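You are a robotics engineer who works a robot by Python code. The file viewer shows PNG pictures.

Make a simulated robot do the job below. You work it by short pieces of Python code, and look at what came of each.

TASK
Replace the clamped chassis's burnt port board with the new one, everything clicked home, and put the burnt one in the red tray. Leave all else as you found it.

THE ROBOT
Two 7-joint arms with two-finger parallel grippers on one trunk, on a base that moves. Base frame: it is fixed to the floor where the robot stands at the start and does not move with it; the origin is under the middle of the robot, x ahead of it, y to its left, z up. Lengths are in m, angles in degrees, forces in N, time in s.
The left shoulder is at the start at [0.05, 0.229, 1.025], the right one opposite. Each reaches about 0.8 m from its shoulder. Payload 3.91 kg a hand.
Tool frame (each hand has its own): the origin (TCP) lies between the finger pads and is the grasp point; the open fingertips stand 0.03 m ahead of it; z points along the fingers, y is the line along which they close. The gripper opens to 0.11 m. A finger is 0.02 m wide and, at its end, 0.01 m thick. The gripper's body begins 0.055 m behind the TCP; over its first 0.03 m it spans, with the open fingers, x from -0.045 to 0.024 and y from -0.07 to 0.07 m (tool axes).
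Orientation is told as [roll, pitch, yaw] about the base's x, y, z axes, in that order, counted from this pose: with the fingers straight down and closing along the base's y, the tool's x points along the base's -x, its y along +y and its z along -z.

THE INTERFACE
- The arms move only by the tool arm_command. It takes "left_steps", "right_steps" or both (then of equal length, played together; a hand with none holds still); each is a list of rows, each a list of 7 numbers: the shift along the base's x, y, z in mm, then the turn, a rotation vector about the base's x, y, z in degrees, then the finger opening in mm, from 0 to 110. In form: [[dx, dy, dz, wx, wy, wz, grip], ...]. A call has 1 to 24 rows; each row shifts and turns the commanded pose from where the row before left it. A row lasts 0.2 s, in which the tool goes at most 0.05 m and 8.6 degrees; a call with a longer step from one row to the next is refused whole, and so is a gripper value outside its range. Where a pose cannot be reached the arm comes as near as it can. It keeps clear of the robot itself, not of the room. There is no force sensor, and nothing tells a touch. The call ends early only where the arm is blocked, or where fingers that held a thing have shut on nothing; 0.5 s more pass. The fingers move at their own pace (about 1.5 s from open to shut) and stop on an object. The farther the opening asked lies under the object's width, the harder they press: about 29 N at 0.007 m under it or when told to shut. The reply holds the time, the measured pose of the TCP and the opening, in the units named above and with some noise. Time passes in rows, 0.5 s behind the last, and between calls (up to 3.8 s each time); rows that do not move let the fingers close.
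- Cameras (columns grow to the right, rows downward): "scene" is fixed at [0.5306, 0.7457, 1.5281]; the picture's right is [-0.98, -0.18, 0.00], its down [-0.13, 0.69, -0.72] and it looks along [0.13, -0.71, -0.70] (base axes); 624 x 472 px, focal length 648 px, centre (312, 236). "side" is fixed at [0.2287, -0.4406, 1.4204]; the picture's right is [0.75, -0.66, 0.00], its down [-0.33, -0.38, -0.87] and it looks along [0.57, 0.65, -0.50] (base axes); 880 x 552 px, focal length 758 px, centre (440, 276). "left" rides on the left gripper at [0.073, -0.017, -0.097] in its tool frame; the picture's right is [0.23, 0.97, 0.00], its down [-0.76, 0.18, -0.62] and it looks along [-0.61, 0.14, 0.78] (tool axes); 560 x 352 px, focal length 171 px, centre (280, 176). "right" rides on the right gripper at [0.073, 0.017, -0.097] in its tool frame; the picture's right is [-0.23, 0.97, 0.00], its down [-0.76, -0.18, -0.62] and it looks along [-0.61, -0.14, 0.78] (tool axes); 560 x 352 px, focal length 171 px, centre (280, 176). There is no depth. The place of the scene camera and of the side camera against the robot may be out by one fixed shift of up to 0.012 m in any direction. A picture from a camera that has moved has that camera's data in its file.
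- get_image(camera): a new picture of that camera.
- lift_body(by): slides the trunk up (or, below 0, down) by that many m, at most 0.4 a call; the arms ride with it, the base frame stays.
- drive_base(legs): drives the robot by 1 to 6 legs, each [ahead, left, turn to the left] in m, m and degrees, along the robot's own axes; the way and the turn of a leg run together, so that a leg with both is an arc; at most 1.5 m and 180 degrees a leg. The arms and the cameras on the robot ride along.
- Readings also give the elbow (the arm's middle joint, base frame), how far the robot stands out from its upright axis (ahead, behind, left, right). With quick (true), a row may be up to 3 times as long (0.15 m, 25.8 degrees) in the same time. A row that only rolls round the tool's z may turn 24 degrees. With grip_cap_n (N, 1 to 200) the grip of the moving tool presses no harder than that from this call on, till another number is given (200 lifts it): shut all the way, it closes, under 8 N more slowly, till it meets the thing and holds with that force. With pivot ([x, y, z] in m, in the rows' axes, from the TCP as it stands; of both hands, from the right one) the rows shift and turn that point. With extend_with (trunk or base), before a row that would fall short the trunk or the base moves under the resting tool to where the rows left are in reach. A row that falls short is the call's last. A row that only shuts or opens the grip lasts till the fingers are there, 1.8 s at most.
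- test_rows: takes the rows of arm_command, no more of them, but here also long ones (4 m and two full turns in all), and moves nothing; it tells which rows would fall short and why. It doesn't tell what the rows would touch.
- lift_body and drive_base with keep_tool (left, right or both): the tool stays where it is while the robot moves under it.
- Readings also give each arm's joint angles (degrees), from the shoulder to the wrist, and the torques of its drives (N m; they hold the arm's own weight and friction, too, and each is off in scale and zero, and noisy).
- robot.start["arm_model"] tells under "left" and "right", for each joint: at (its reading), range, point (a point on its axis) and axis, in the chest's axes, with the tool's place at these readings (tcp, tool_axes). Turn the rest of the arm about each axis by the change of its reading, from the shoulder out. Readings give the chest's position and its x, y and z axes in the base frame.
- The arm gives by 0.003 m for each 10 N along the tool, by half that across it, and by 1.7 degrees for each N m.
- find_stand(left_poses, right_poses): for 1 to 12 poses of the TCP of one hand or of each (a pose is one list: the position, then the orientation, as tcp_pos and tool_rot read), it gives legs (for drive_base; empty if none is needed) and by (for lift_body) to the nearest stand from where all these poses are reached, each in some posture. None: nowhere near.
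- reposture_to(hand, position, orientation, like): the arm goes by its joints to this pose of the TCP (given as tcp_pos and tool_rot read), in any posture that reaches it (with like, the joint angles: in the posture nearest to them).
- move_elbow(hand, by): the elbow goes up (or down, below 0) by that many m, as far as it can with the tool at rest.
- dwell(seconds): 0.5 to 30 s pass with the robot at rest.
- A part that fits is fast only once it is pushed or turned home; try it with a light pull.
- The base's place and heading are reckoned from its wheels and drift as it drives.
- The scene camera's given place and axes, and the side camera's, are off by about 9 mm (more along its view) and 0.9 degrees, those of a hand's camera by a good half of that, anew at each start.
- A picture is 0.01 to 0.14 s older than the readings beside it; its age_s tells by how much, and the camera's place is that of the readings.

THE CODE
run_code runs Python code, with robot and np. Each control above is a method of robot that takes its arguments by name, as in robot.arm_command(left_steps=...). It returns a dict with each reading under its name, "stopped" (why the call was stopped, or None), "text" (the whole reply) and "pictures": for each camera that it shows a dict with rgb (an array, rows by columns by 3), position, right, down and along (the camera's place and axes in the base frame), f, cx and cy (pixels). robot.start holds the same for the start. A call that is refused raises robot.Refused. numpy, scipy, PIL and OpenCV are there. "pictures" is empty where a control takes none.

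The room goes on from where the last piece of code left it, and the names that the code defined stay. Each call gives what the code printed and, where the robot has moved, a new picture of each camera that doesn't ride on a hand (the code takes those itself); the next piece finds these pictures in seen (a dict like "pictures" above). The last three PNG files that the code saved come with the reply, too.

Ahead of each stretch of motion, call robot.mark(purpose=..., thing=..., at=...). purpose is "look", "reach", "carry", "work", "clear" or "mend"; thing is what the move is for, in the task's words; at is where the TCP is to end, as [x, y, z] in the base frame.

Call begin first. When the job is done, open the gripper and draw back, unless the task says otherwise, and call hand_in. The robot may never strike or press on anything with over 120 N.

Request:
begin()

```text
The code runs in /workdir/runs/start0.
clock: 0.0
left_tcp_pos: [0.4307, 0.2329, 1.0415]
left_tool_rot: [0.0, 0.1, 0.0]
left_gripper_width: 0.1097
left_joint angles: [107.8, 47.2, -75.6, 97.1, 106.8, -115.2, 55.2]
left_joint torques: [11.83, -1.76, 5.28, -1.31, -0.07, -0.01, -0.01]
left_elbow: [0.2634, 0.4434, 1.0967]
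right_tcp_pos: [0.3348, -0.1105, 1.0781]
right_tool_rot: [0.0, 0.1, 0.0]
right_gripper_width: 0.1101
right_joint angles: [111.1, 31.6, -66.6, 107.6, -59.6, 115.2, -93.2]
right_joint torques: [14.22, -0.26, 4.61, -1.64, -0.03, -0.06, -0.02]
right_elbow: [0.3033, -0.3737, 1.1297]
trunk travel left (down, up): [-0.245, 0.258]
robot x, y, heading: [0.0, -0.0008, 0.1]
stands out: [0.479, 0.295, 0.512, 0.443]
chest position: [-0.0002, -0.0013, 1.0247]
chest axes: [[1.0, 0.0, 0.0], [0.0, 1.0, 0.0], [0.0, 0.0, 1.0]]
at 0 s; pictures: scene, side
```

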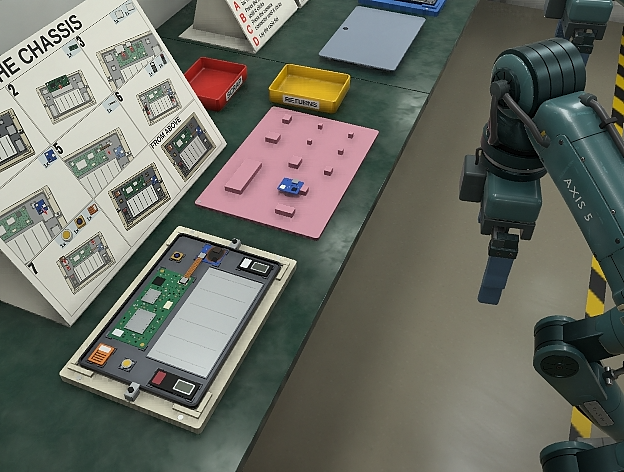

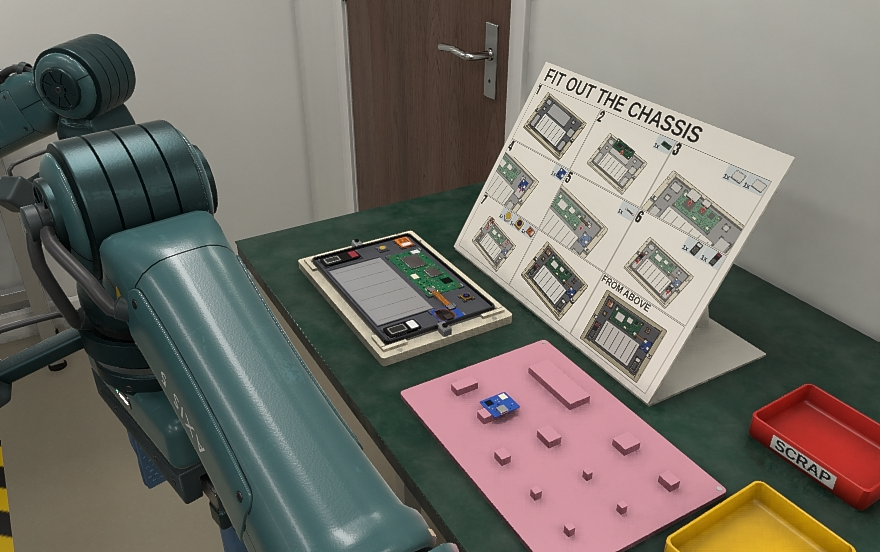

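```python
import numpy as np, cv2
from PIL import Image
print(robot.start.keys())
for k,v in robot.start.items():
    if k not in('pictures',): print(k,v)
P=robot.start['pictures']
for k,p in P.items():
    print(k,{a:b for a,b in p.items() if a!='rgb'})
def crop(p,box,s,name):
    im=p['rgb'] if isinstance(p,dict) else p
    x0,y0,x1,y1=box
    Image.fromarray(np.asarray(im)[y0:y1,x0:x1].astype(np.uint8)).resize(((x1-x0)*s,(y1-y0)*s),Image.BICUBIC).save(name)
crop(P['scene'],(140,210,310,330),7,'a.png')
crop(P['side'],(370,240,530,360),7,'b.png')
crop(P['scene'],(0,0,240,330),4,'c.png')
```

```text
dict_keys(['stopped', 'text', 'clock', 'left_tcp_pos', 'left_tool_rot', 'left_gripper_width', 'left_joint angles', 'left_joint torques', 'left_elbow', 'right_tcp_pos', 'right_tool_rot', 'right_gripper_width', 'right_joint angles', 'right_joint torques', 'right_elbow', 'trunk travel left (down, up)', 'robot x, y, heading', 'stands out', 'chest position', 'chest axes', 'pictures', 'arm_model'])
stopped None
text clock: 0.0
left_tcp_pos: [0.4307, 0.2329, 1.0415]
left_tool_rot: [0.0, 0.1, 0.0]
left_gripper_width: 0.1097
left_joint angles: [107.8, 47.2, -75.6, 97.1, 106.8, -115.2, 55.2]
left_joint torques: [11.83, -1.76, 5.28, -1.31, -0.07, -0.01, -0.01]
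left_elbow: [0.2634, 0.4434, 1.0967]
right_tcp_pos: [0.3348, -0.1105, 1.0781]
right_tool_rot: [0.0, 0.1, 0.0]
right_gripper_width: 0.1101
right_joint angles: [111.1, 31.6, -66.6, 107.6, -59.6, 115.2, -93.2]
right_joint torques: [14.22, -0.26, 4.61, -1.64, -0.03, -0.06, -0.02]
right_elbow: [0.3033, -0.3737, 1.1297]
trunk travel left (down, up): [-0.245, 0.258]
robot x, y, heading: [0.0, -0.0008, 0.1]
stands out: [0.479, 0.295, 0.512, 0.443]
chest position: [-0.0002, -0.0013, 1.0247]
chest axes: [[1.0, 0.0, 0.0], [0.0, 1.0, 0.0], [0.0, 0.0, 1.0]]
clock 0.0
left_tcp_pos [0.4307, 0.2329, 1.0415]
left_tool_rot [0.0, 0.1, 0.0]
left_gripper_width 0.1097
left_joint angles [107.8, 47.2, -75.6, 97.1, 106.8, -115.2, 55.2]
left_joint torques [11.83, -1.76, 5.28, -1.31, -0.07, -0.01, -0.01]
left_elbow [0.2634, 0.4434, 1.0967]
right_tcp_pos [0.3348, -0.1105, 1.0781]
right_tool_rot [0.0, 0.1, 0.0]
right_gripper_width 0.1101
right_joint angles [111.1, 31.6, -66.6, 107.6, -59.6, 115.2, -93.2]
right_joint torques [14.22, -0.26, 4.61, -1.64, -0.03, -0.06, -0.02]
right_elbow [0.3033, -0.3737, 1.1297]
trunk travel left (down, up) [-0.245, 0.258]
robot x, y, heading [0.0, -0.0008, 0.1]
stands out [0.479, 0.295, 0.512, 0.443]
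chest position [-0.0002, -0.0013, 1.0247]
chest axes [[1.0, 0.0, 0.0], [0.0, 1.0, 0.0], [0.0, 0.0, 1.0]]
arm_model {'left': {'at': [107.8, 47.25, -75.58, 97.13, 106.85, -115.17, 55.23], 'range': [[-66.0, 170.0], [-23.0, 147.0], [-147.0, 147.0], [2.0, 144.0], [-164.0, 164.0], [-115.0, 115.0], [-172.0, 172.0]], 'point': [[0.05, 0.1646, 0.0], [0.05, 0.229, 0.0], [0.1101, 0.2973, 0.0193], [0.2624, 0.4435, 0.0734], [0.3263, 0.3851, 0.1195], [0.4316, 0.2334, 0.2062], [0.4316, 0.2334, 0.1512]], 'axis': [[0.0, -1.0, 0.0], [-0.3057, 0.0, 0.9521], [-0.6463, -0.7343, -0.2075], [0.4701, -0.1691, -0.8662], [-0.5162, 0.7434, -0.4253], [-0.8214, -0.5703, 0.0], [0.0, 0.0, 1.0]], 'slides': [False, False, False, False, False, False, False], 'tcp': [0.4316, 0.2334, 0.0162], 'tool_axes': [[-1.0, 0.0, 0.0], [0.0, 1.0, 0.0], [0.0, 0.0, -1.0]]}, 'right': {'at': [111.12, 31.59, -66.6, 107.6, -59.64, 115.16, -93.2], 'range': [[-66.0, 170.0], [-23.0, 147.0], [-147.0, 147.0], [2.0, 144.0], [-164.0, 164.0], [-115.0, 115.0], [-172.0, 172.0]], 'point': [[0.05, -0.1646, 0.0], [0.05, -0.229, 0.0], [0.1239, -0.2777, 0.0285], [0.3024, -0.3757, 0.106], [0.3243, -0.2943, 0.156], [0.3347, -0.1099, 0.2428], [0.3346, -0.1099, 0.1878]], 'axis': [[0.0, -1.0, 0.0], [0.3603, 0.0, -0.9329], [0.7946, -0.5238, 0.3069], [-0.5247, -0.3384, 0.7811], [0.0507, 0.9036, 0.4254], [-0.9984, 0.0558, 0.0005], [-0.0005, 0.0003, -1.0]], 'slides': [False, False, False, False, False, False, False], 'tcp': [0.3346, -0.1099, 0.0528], 'tool_axes': [[-1.0, 0.0, 0.0005], [0.0, 1.0, 0.0003], [-0.0005, 0.0003, -1.0]]}}
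scene {'position': array([0.5306, 0.7457, 1.5281]), 'right': array([-0.9834, -0.1812,  0.    ]), 'down': array([-0.1263,  0.6853, -0.7172]), 'along': array([ 0.13  , -0.7053, -0.6969]), 'f': 648.4, 'cx': 312.0, 'cy': 236.0, 'age_s': 0.06}
right {'position': array([ 0.2613, -0.0912,  1.1747]), 'right': array([ 2.271e-01,  9.738e-01, -1.000e-04]), 'down': array([ 0.7622, -0.1777,  0.6225]), 'along': array([ 0.6061, -0.1415, -0.7827]), 'f': 170.9, 'cx': 280.0, 'cy': 176.0, 'age_s': 0.016}
left {'position': array([0.3583, 0.2154, 1.1382]), 'right': array([-2.264e-01,  9.740e-01, -2.000e-04]), 'down': array([0.761 , 0.177 , 0.6242]), 'along': array([ 0.608 ,  0.1412, -0.7813]), 'f': 170.9, 'cx': 280.0, 'cy': 176.0, 'age_s': 0.037}
side {'position': array([ 0.2287, -0.4406,  1.4204]), 'right': array([ 0.7522, -0.6589,  0.    ]), 'down': array([-0.3296, -0.3763, -0.8659]), 'along': array([ 0.5706,  0.6513, -0.5002]), 'f': 758.3, 'cx': 440.0, 'cy': 276.0, 'age_s': 0.116}
at 0 s; pictures: a.png, b.png, c.png
```

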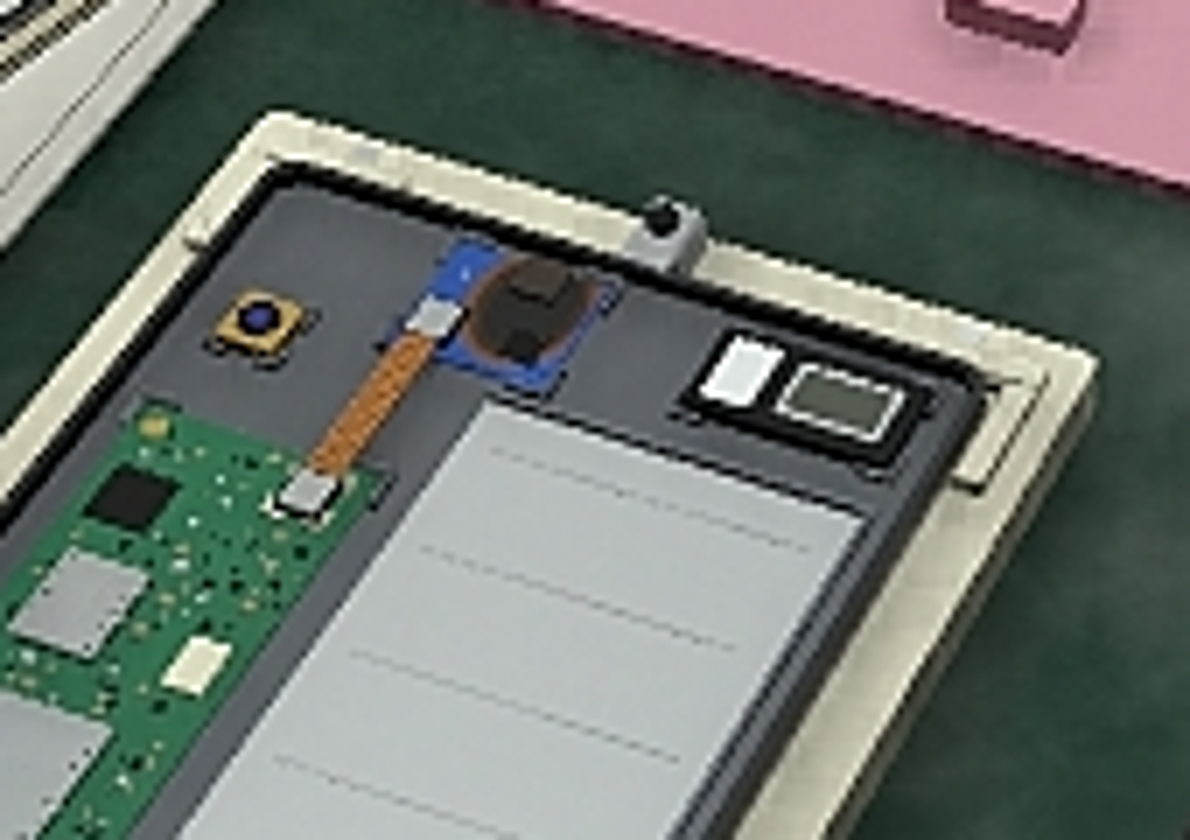

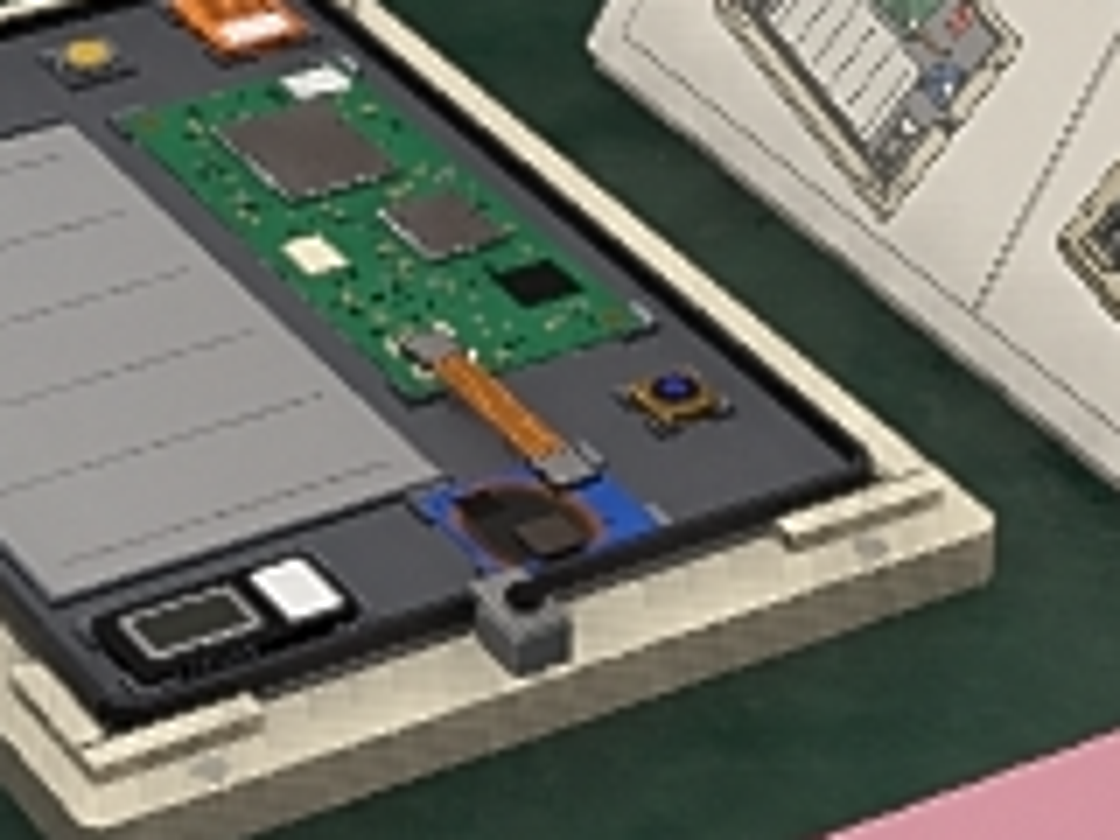

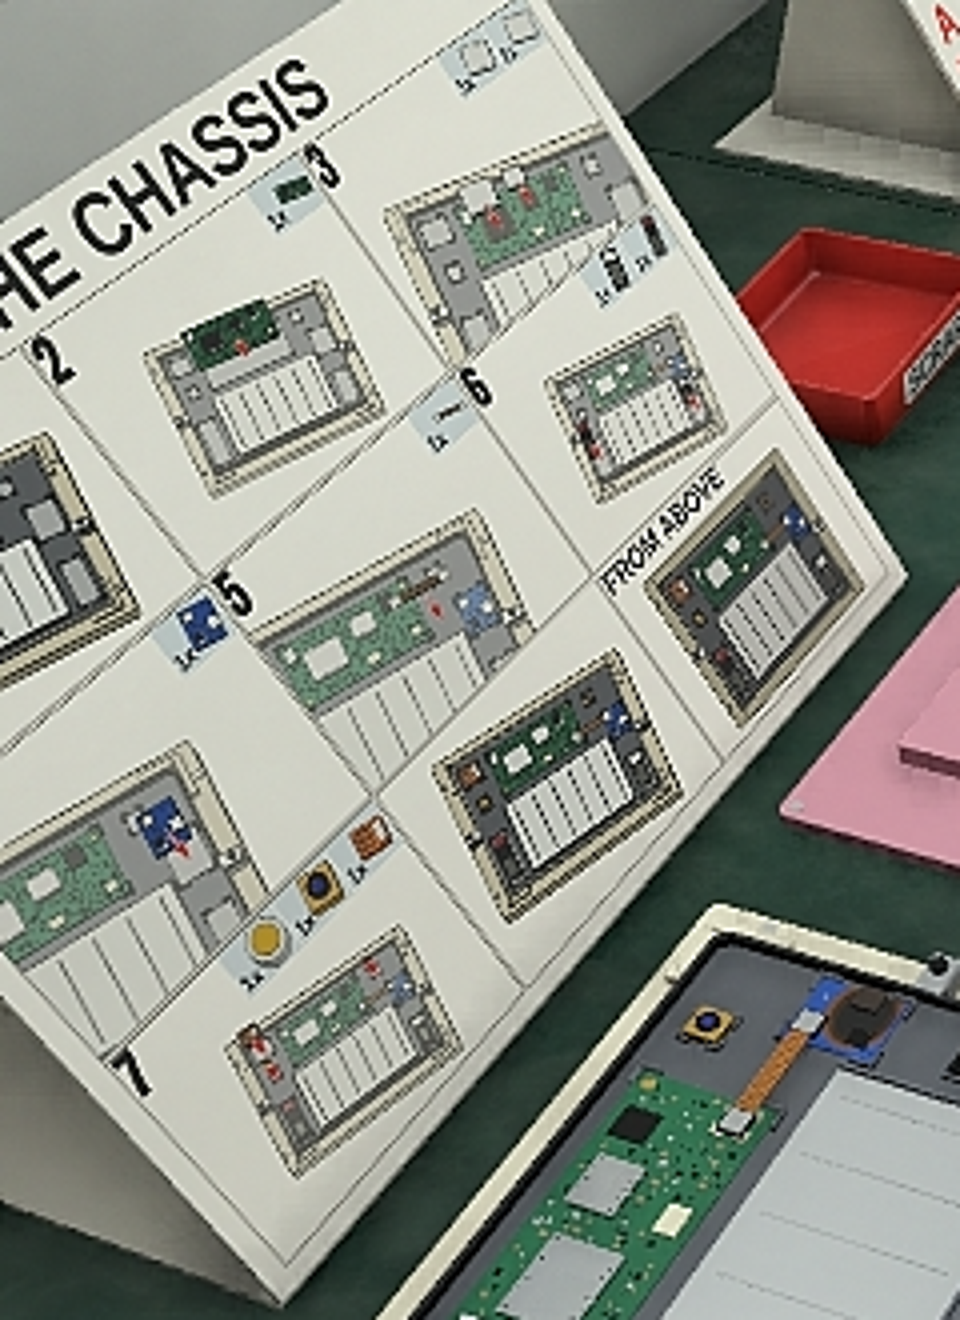

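```python
crop(P['side'],(440,350,600,470),7,'a.png')
crop(P['side'],(450,50,800,410),3,'b.png')
Image.fromarray(np.vstack([P['left']['rgb'],P['right']['rgb']])).resize((1120,1408),Image.BICUBIC).save('c.png')
```

```text
at 0 s; pictures: a.png, b.png, c.png
```

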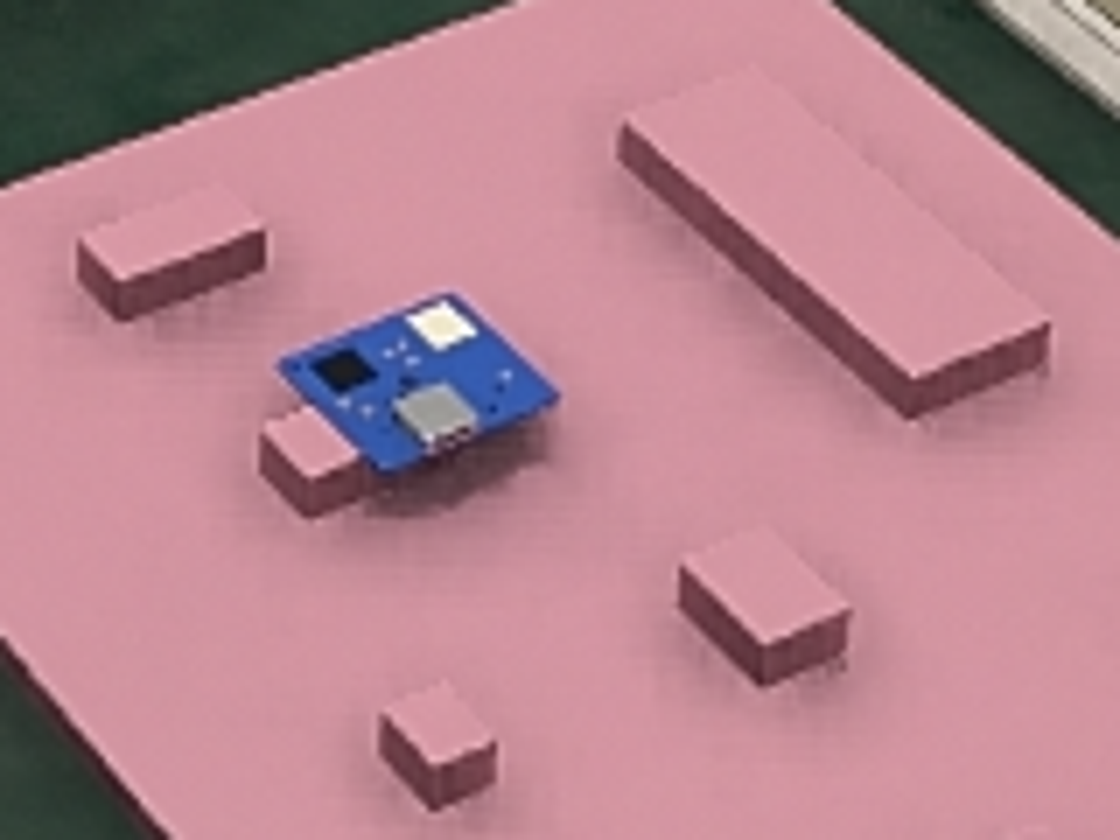

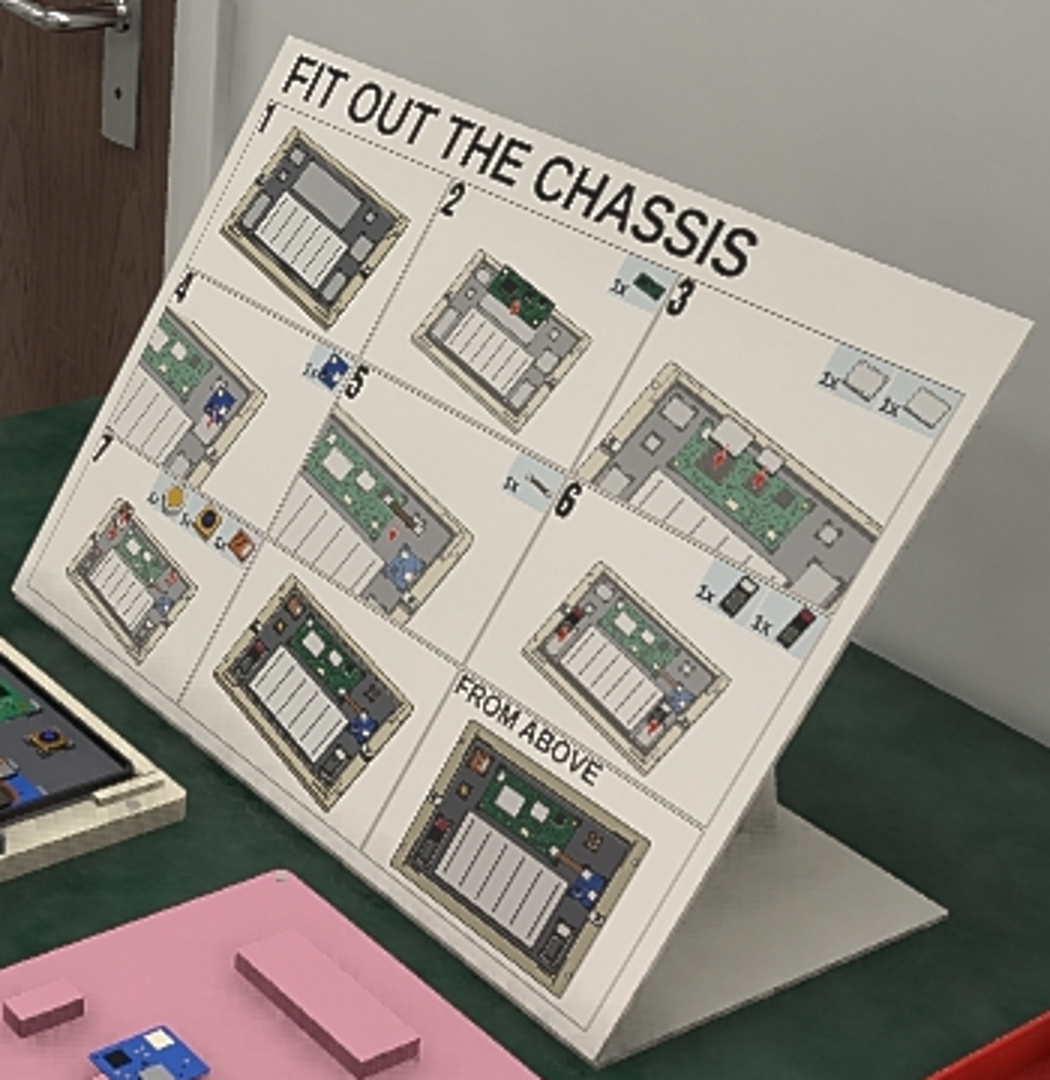

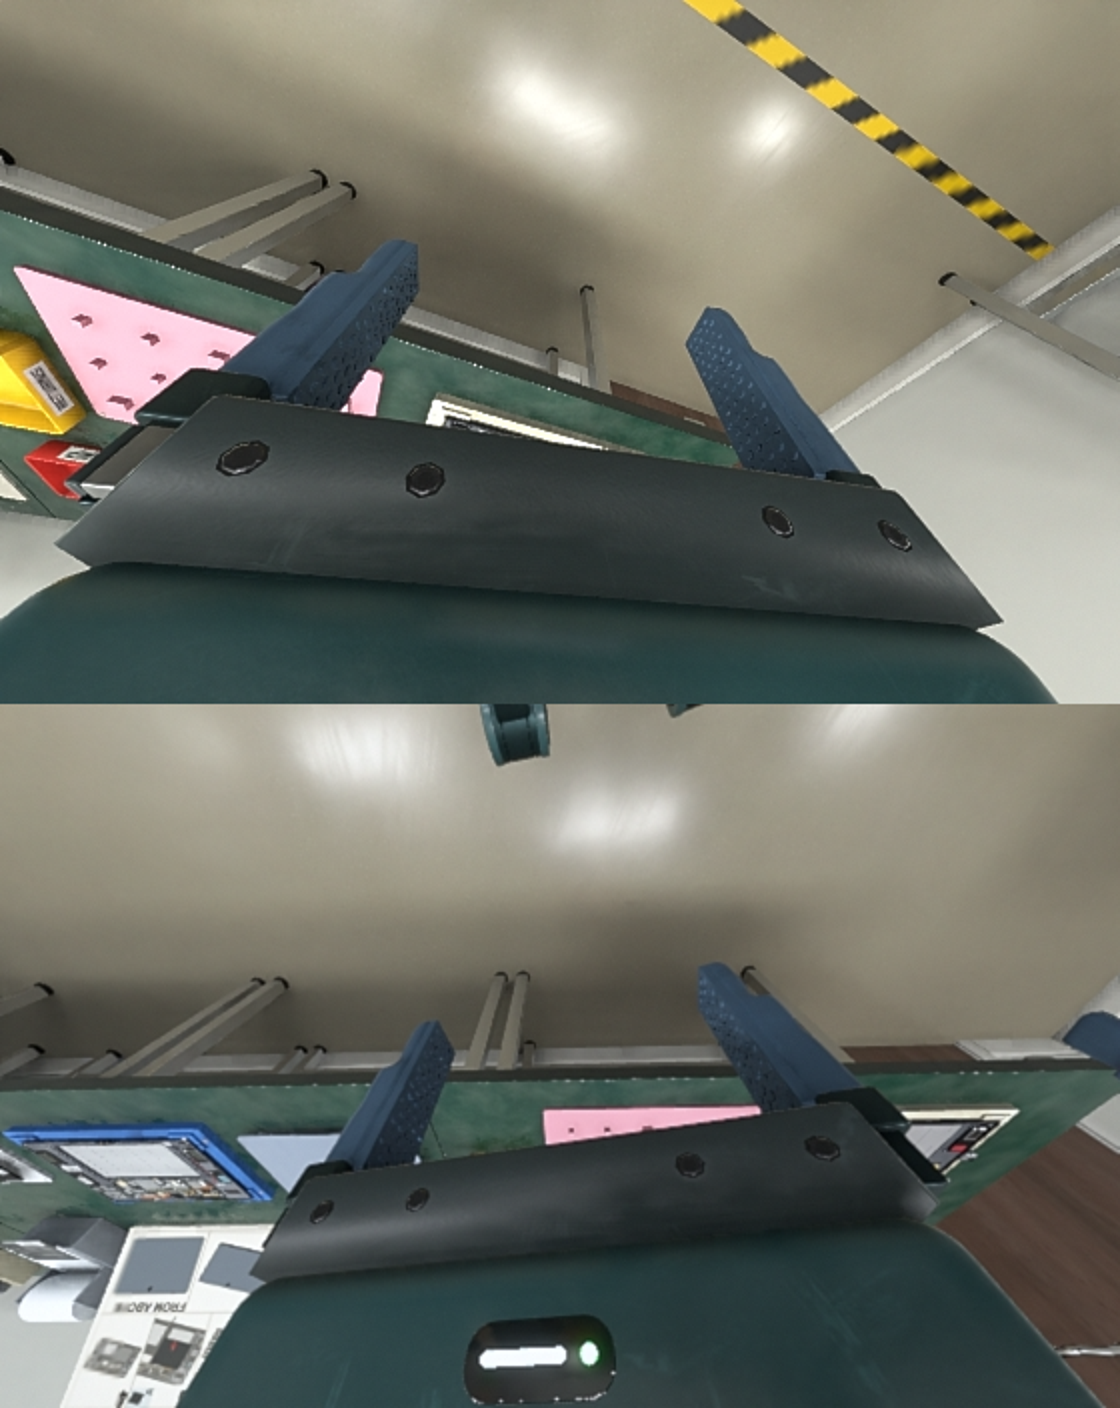

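```python
def ray(p,uv):
    d=np.array(p['along'])+np.array(p['right'])*(uv[0]-p['cx'])/p['f']+np.array(p['down'])*(uv[1]-p['cy'])/p['f']
    return np.array(p['position']),d/np.linalg.norm(d)
def tri(obs):
    A=np.zeros((3,3));b=np.zeros(3)
    R=[ray(p,uv) for p,uv in obs]
    for o,d in R:
        M=np.eye(3)-np.outer(d,d);A+=M;b+=M@o
    X=np.linalg.solve(A,b)
    return X,[np.linalg.norm(np.cross(X-o,d)) for o,d in R]
def onz(p,uv,z):
    o,d=ray(p,uv);return o+d*(z-o[2])/d[2]
def proj(p,X):
    v=np.array(X)-p['position']
    z=v@p['along']
    return np.stack([p['cx']+p['f']*(v@p['right'])/z,p['cy']+p['f']*(v@p['down'])/z],-1)
np.set_printoptions(precision=4,suppress=True,linewidth=160)
r=robot.get_image(camera='scene')
print(r.keys(), r['text'])
def grab(cam,n=6):
    ims=[]
    for i in range(n):
        r=robot.get_image(camera=cam);p=r['pictures'][cam];ims.append(p)
    q=dict(p)
    q['rgb']=np.mean([i['rgb'].astype(float) for i in ims],0)
    for k in('position','right','down','along'): q[k]=np.mean([i[k] for i in ims],0)
    return q
S0=grab('scene',8);D0=grab('side',8)
pts={'mainconn':((183.6,280.3),(431.7,289.6)),'portconn':((202.1,255.1),(450.9,306.6)),'lens':((176.9,255),(466.4,295.1)),'clamp':((234.4,240.3),(445.4,324.6))}
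for k,(a,b) in pts.items(): print(k,*tri([(S0,a),(D0,b)]))
crop(S0,(165,230,255,300),12,'a.png')
crop(D0,(410,275,490,340),14,'b.png')
crop(S0,(255,160,325,225),14,'c.png')
print(robot.get_image(camera='side')['text'])
```

```text
dict_keys(['stopped', 'text', 'taken', 'pictures']) taken
mainconn [0.7956 0.2209 0.8977] [np.float64(0.0020892882702046086), np.float64(0.00208928827020446)]
portconn [0.7861 0.1723 0.8976] [np.float64(0.001711445435791371), np.float64(0.0017114454357913622)]
lens [0.8195 0.179  0.8984] [np.float64(0.0015818414552434038), np.float64(0.0015818414552432511)]
clamp [0.7491 0.141  0.9018] [np.float64(0.0019015245208554635), np.float64(0.0019015245208553258)]
taken
at 0 s; pictures: a.png, b.png, c.png
```

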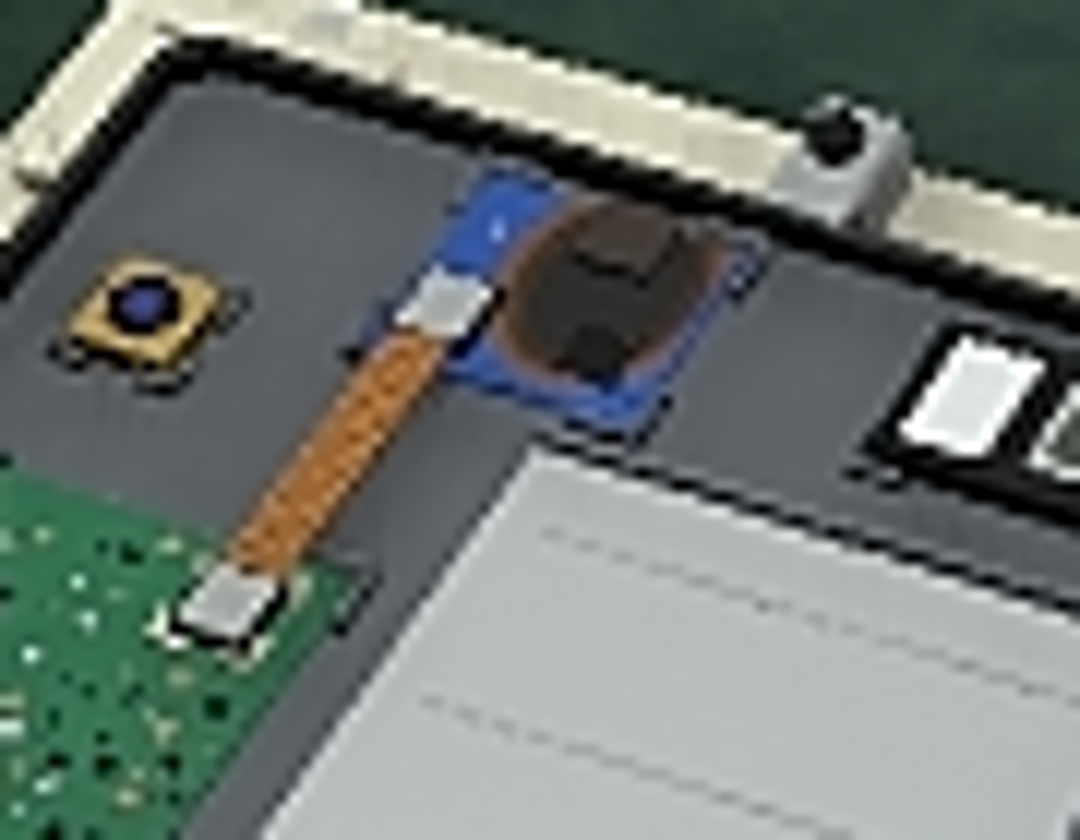

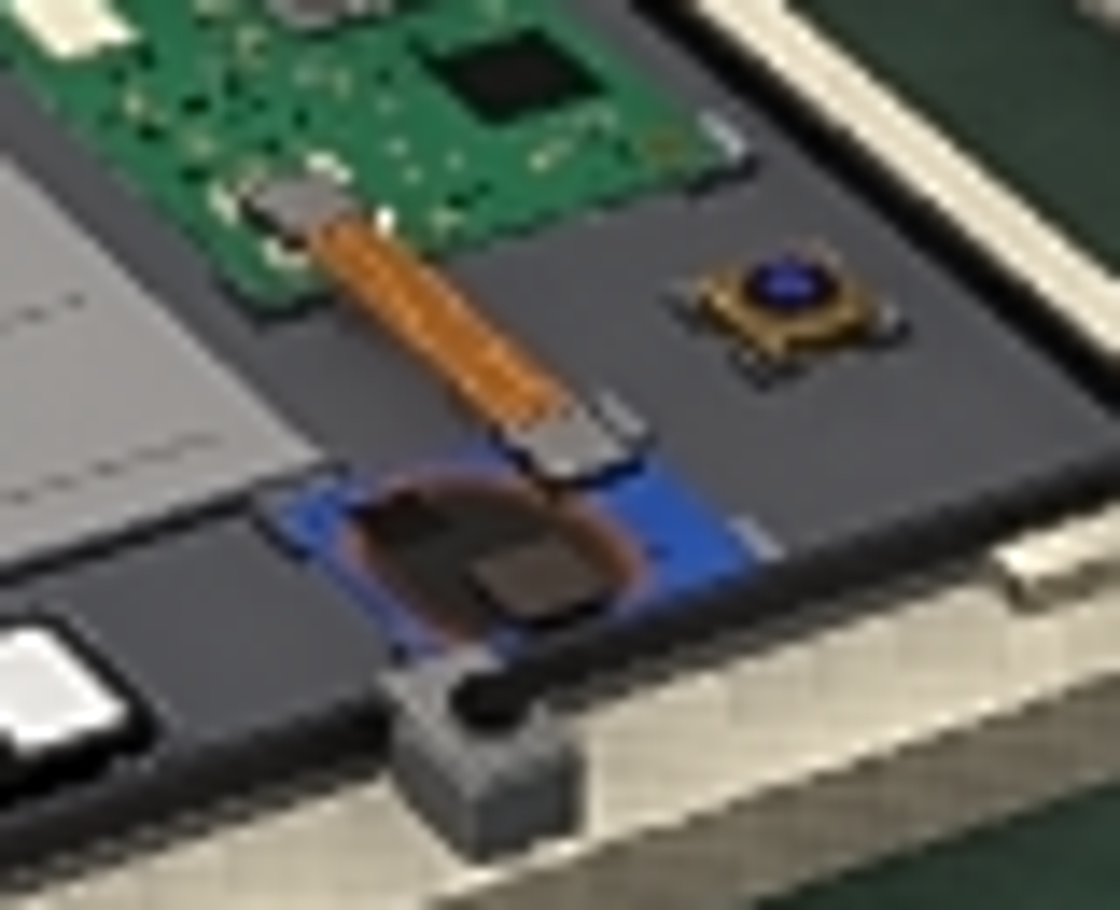

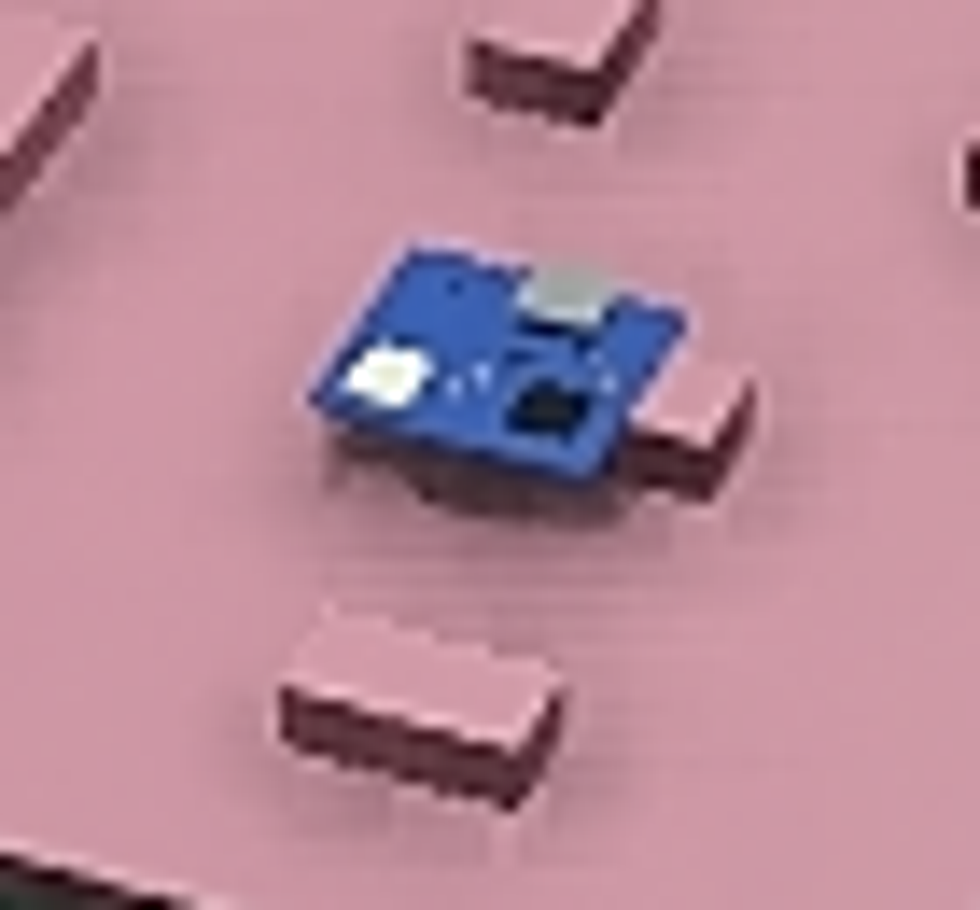

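```python
def c2(o,s,uv): return (o[0]+uv[0]/s,o[1]+uv[1]/s)
bs=[(490,165),(755,245),(640,430),(360,345)];bd=[(765,560),(420,660),(270,505),(600,410)]
for a,b in zip(bs,bd): print('burnt',*tri([(S0,c2((165,230),12,a)),(D0,c2((410,275),14,b))]))
ns=[(415,245),(690,312),(590,472),(308,400)];nd=[(562,398),(385,472),(277,362),(450,291)]
for a,b in zip(ns,nd): print('new',*tri([(S0,c2((255,160),14,a)),(D0,c2((440,350),7,b))]))
print('mat',*tri([(S0,(195,202)),(D0,(544,340))]))
print('mat',*tri([(S0,(318,238)),(D0,(401,392))]))
print('mat',*tri([(S0,(273,107)),(D0,(726,489))]))
print('red',*tri([(S0,(201,57)),(D0,(920,447))]))
def ortho(p,xr,yr,z,res):
    # image: up=+x, left=+y
    xs=np.arange(xr[1],xr[0],-res);ys=np.arange(yr[1],yr[0],-res)
    X,Y=np.meshgrid(xs,ys,indexing='ij')
    uv=proj(p,np.stack([X,Y,np.full_like(X,z)],-1))-0.5
    return cv2.remap(np.asarray(p['rgb']).astype(np.float32),uv[...,0].astype(np.float32),uv[...,1].astype(np.float32),cv2.INTER_CUBIC).clip(0,255).astype(np.uint8)
def grid(im,xr,yr,res,step):
    im=im.copy()
    for x in np.arange(np.ceil(xr[0]/step)*step,xr[1],step):
        r=int(round((xr[1]-x)/res));cv2.line(im,(0,r),(14,r),(255,255,0),1);cv2.putText(im,'%.3f'%x,(16,r+4),0,0.4,(255,255,0),1)
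        for y in np.arange(np.ceil(yr[0]/step)*step,yr[1],step):
            c=int(round((yr[1]-y)/res));cv2.circle(im,(c,r),1,(255,255,0),-1)
    for y in np.arange(np.ceil(yr[0]/step)*step,yr[1],step):
        c=int(round((yr[1]-y)/res));cv2.line(im,(c,0),(c,10),(255,255,0),1);cv2.putText(im,'%.3f'%y,(c-18,22),0,0.4,(255,255,0),1)
    return im
xr=(0.55,1.1);yr=(-0.4,0.55)
Image.fromarray(grid(ortho(S0,xr,yr,0.893,0.0007),xr,yr,0.0007,0.05)).save('a.png')
Image.fromarray(grid(ortho(D0,xr,yr,0.893,0.0007),xr,yr,0.0007,0.05)).save('b.png')
```

```text
burnt [0.7884 0.1485 0.8954] [np.float64(0.0018244802772995174), np.float64(0.0018244802772994992)]
burnt [0.7541 0.1563 0.8959] [np.float64(0.0023714619041664167), np.float64(0.0023714619041663395)]
burnt [0.7601 0.1852 0.8952] [np.float64(0.0013746801317473705), np.float64(0.0013746801317472824)]
burnt [0.7947 0.1781 0.8948] [np.float64(0.0016513806507495257), np.float64(0.0016513806507495203)]
new [ 0.714  -0.0191  0.8906] [np.float64(0.0010799144688539318), np.float64(0.001079914468853708)]
new [ 0.6816 -0.0133  0.8905] [np.float64(0.001217026010432188), np.float64(0.0012170260104320647)]
new [0.687  0.0157 0.8909] [np.float64(0.0012666678127064258), np.float64(0.001266667812706453)]
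new [0.7194 0.01   0.8913] [np.float64(0.0013397669203156846), np.float64(0.0013397669203159817)]
mat [0.8356 0.0551 0.884 ] [np.float64(0.0017510783101492987), np.float64(0.0017510783101493056)]
mat [0.6407 0.0945 0.8812] [np.float64(0.001438888205868209), np.float64(0.0014388882058680883)]
mat [ 0.7812 -0.225   0.8808] [np.float64(0.00030405158580665666), np.float64(0.00030405158580663097)]
red [ 0.9461 -0.3303  0.9068] [np.float64(0.0004504216343658598), np.float64(0.0004504216343658616)]
at 0 s; pictures: a.png, b.png
```

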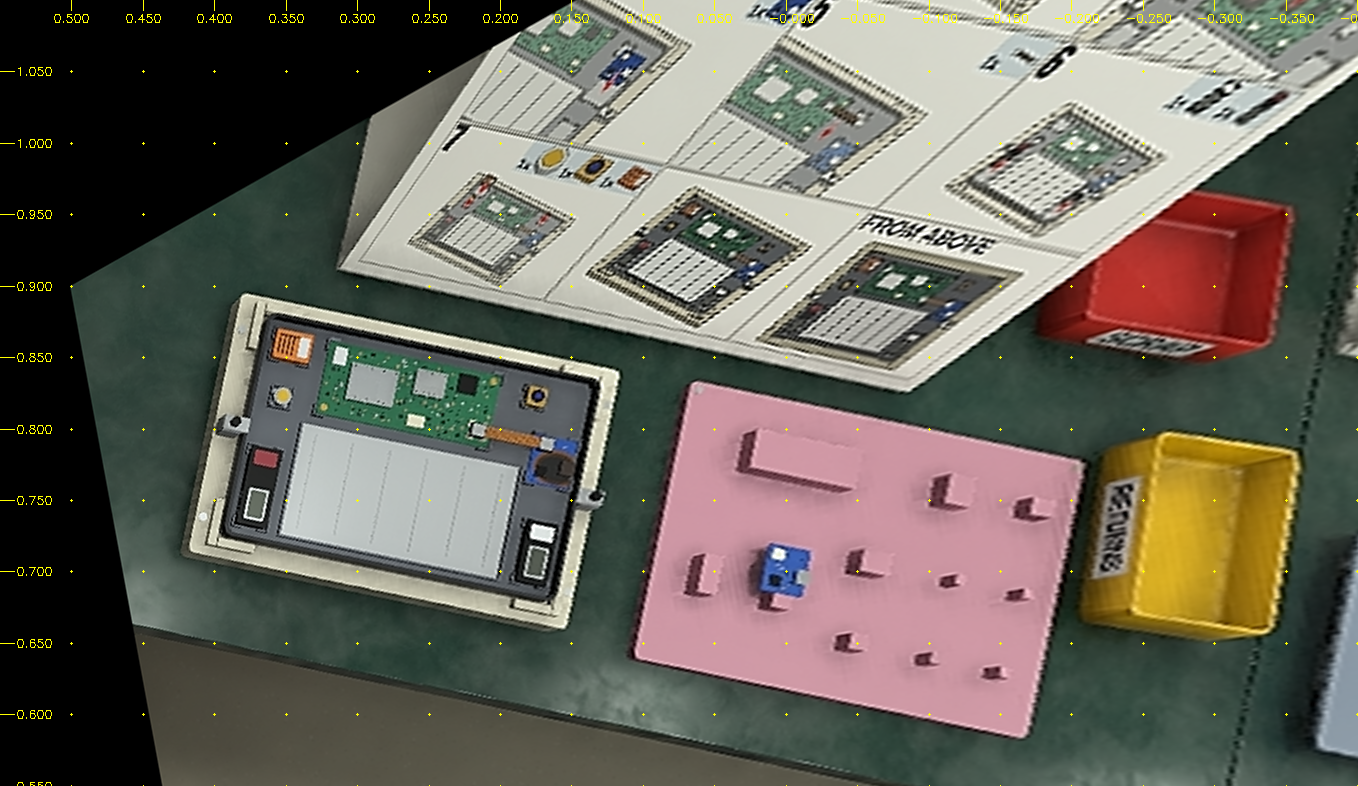

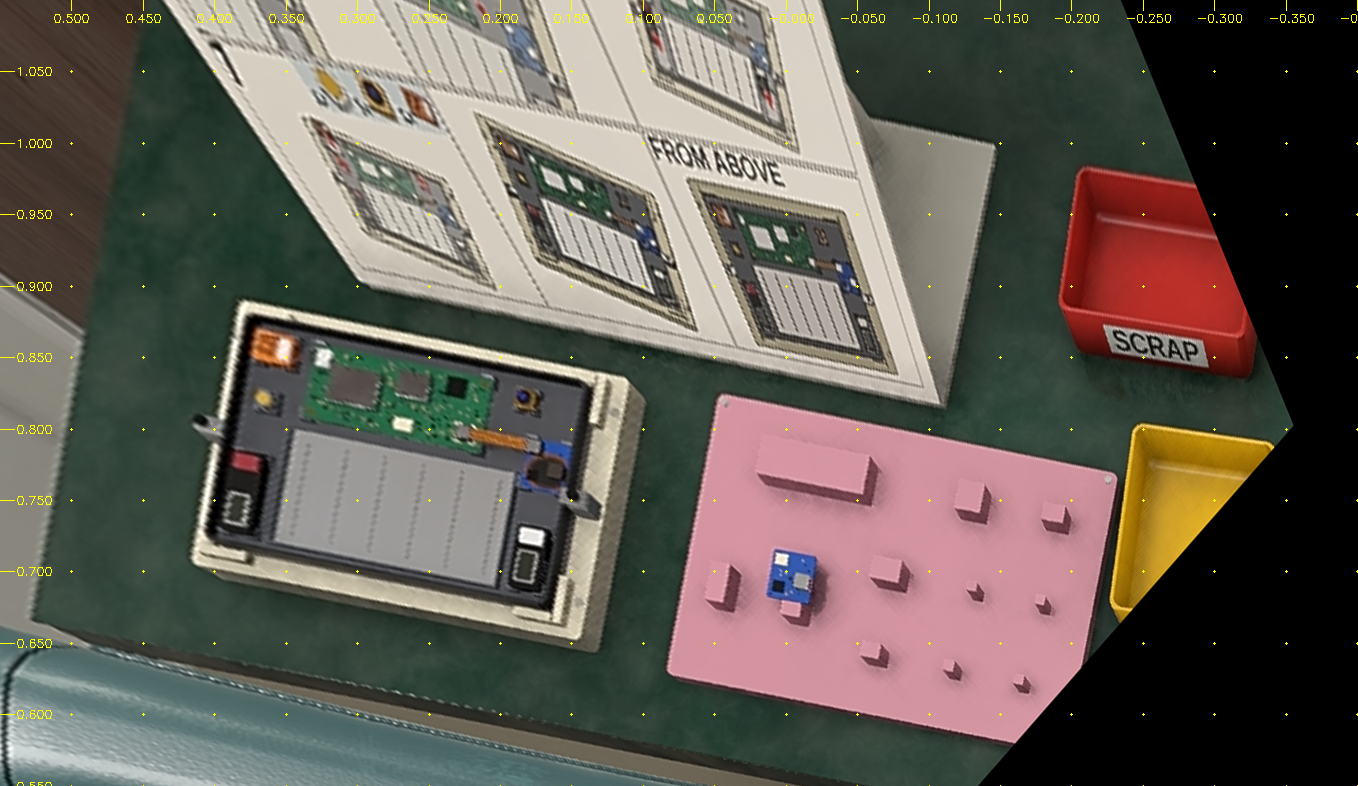

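```python
from scipy.spatial.transform import Rotation as Rot
from scipy.optimize import least_squares
AM=robot.start['arm_model']
R0=np.array([[-1,0,0],[0,1,0],[0,0,-1.]])
def Rtool(rpy): return Rot.from_euler('xyz',rpy,degrees=True).as_matrix()@R0
def fk(hand,q,full=False):
    m=AM[hand];R=np.eye(3);t=np.zeros(3);pts=[];axs=[]
    for i in range(7):
        a=np.array(m['axis'][i]);a/=np.linalg.norm(a);p=np.array(m['point'][i])
        pts.append(R@p+t);axs.append(R@a)
        Ri=Rot.from_rotvec(a*np.radians(q[i]-m['at'][i])).as_matrix()
        t=R@(p-Ri@p)+t;R=R@Ri
    T=R@np.array(m['tcp'])+t;Rt=R@np.array(m['tool_axes']).T
    return (T,Rt,np.array(pts),np.array(axs)) if full else (T,Rt)
def ik(hand,base,cz,pos,rpy,q0):
    Rb=Rot.from_euler('z',base[2],degrees=True).as_matrix()
    p=Rb.T@(np.array(pos)-[base[0],base[1],cz]);Rd=Rb.T@Rtool(rpy)
    rg=np.array(AM[hand]['range']);mid=rg.mean(1);half=(rg[:,1]-rg[:,0])/2
    q0=np.clip(q0,rg[:,0]+.1,rg[:,1]-.1)
    def f(q):
        T,R=fk(hand,q)
        return np.r_[(T-p)*1000,Rot.from_matrix(R@Rd.T).as_rotvec()*300,(q-q0)*0.003,((q-mid)/half)**5*0.3]
    s=least_squares(f,q0,bounds=(rg[:,0],rg[:,1]))
    return s.x,np.linalg.norm(s.fun[:6])
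for ry in (78.5,-101.5):
  for ly in (78.5,-101.5):
    print(ly,ry,robot.find_stand(left_poses=[[0.79,0.196,0.925,0,0,ly]],right_poses=[[0.774,0.167,0.922,0,0,ry],[0.70,0,0.918,0,0,ry],[0.89,-0.265,0.915,0,0,ry]])['text'])
for base in [(0.30,0.15,0),(0.28,0.1,0),(0.30,0.12,5)]:
    print(base)
    for h,pos,yaws in [('left',[0.79,0.196,0.925],(78.5,-101.5)),('right',[0.774,0.167,0.922],(78.5,-101.5)),('right',[0.70,0,0.918],(78.5,-101.5)),('right',[0.89,-0.265,0.915],(78.5,0,-101.5))]:
        for y in yaws:
            q,e=ik(h,base,1.025,pos,[0,0,0],AM[h]['at']);q,e=ik(h,base,1.025,pos,[0,0,y],q);print(h,pos,y,q.round(0),round(e,2))
L0=grab('left',6);Rr0=grab('right',6)
crop(L0,(100,100,460,260),4,'a.png');crop(Rr0,(130,110,490,270),4,'b.png');crop(S0,(440,130,570,320),6,'c.png')
```

```text
78.5 78.5 legs: [[0.375, 0.075, 0.0]]
by: 0.0
-101.5 78.5 legs: [[0.375, 0.075, 0.0]]
by: 0.0
78.5 -101.5 legs: [[0.375, 0.075, 0.0]]
by: 0.0
-101.5 -101.5 legs: [[0.375, 0.075, 0.0]]
by: 0.0
(0.3, 0.15, 0)
left [0.79, 0.196, 0.925] 78.5 [ 112.   17. -105.   83.  112.  -85.  140.] 0.0
left [0.79, 0.196, 0.925] -101.5 [106.  18. -96.  83. 105. -91. -38.] 0.0
right [0.774, 0.167, 0.922] 78.5 [  93.   10.  -79.   90.  -90.  102. -172.] 53.98
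right [0.774, 0.167, 0.922] -101.5 [ 112.    8. -104.   78.  -66.   84.  -12.] 0.0
right [0.7, 0, 0.918] 78.5 [  80.   36.  -61.  119.  -87.  115. -172.] 44.32
right [0.7, 0, 0.918] -101.5 [ 115.   42. -104.  113.  -72.   86.  -10.] 0.0
right [0.89, -0.265, 0.915] 78.5 [ 129.   44. -147.  108. -106.   54. -172.] 239.83
right [0.89, -0.265, 0.915] 0 [  98.   43.  -89.   51.  -90.   98. -172.] 8.34
right [0.89, -0.265, 0.915] -101.5 [ 102.   41. -100.   46.  -82.   95.  -74.] 0.0
(0.28, 0.1, 0)
left [0.79, 0.196, 0.925] 78.5 [ 111.   23. -105.   82.  110.  -87.  134.] 0.0
left [0.79, 0.196, 0.925] -101.5 [106.  24. -97.  82. 104. -91. -44.] 0.0
right [0.774, 0.167, 0.922] 78.5 [  96.    3.  -82.   81.  -90.   98. -172.] 65.94
right [0.774, 0.167, 0.922] -101.5 [ 109.   -3. -103.   63.  -67.   87.  -15.] 0.0
right [0.7, 0, 0.918] 78.5 [  83.   28.  -65.  111.  -90.  113. -172.] 39.82
right [0.7, 0, 0.918] -101.5 [ 114.   32. -104.  106.  -70.   84.   -8.] 0.0
right [0.89, -0.265, 0.915] 78.5 [ 129.   38. -147.  106. -102.   50. -172.] 226.78
right [0.89, -0.265, 0.915] 0 [ 101.   35.  -98.   43.  -82.   95. -172.] 0.0
right [0.89, -0.265, 0.915] -101.5 [ 103.   34. -103.   43.  -78.   94.  -70.] 0.0
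(0.3, 0.12, 5)
left [0.79, 0.196, 0.925] 78.5 [ 111.   15. -104.   80.  111.  -86.  135.] 0.0
left [0.79, 0.196, 0.925] -101.5 [106.  15. -96.  80. 105. -91. -43.] 0.0
right [0.774, 0.167, 0.922] 78.5 [  93.   11.  -78.   88.  -90.  102. -172.] 39.1
right [0.774, 0.167, 0.922] -101.5 [ 112.    9. -105.   80.  -67.   84.   -7.] 0.0
right [0.7, 0, 0.918] 78.5 [  79.   38.  -60.  119.  -87.  115. -172.] 22.23
right [0.7, 0, 0.918] -101.5 [ 115.   44. -104.  116.  -72.   86.   -4.] 0.0
right [0.89, -0.265, 0.915] 78.5 [ 132.   48. -147.  111. -103.   59. -172.] 226.67
right [0.89, -0.265, 0.915] 0 [ 104.   51. -100.   59.  -83.   95. -167.] 0.0
right [0.89, -0.265, 0.915] -101.5 [ 107.   50. -105.   59.  -80.   94.  -66.] 0.0
at 0 s; pictures: scene, side, a.png, b.png, c.png
```

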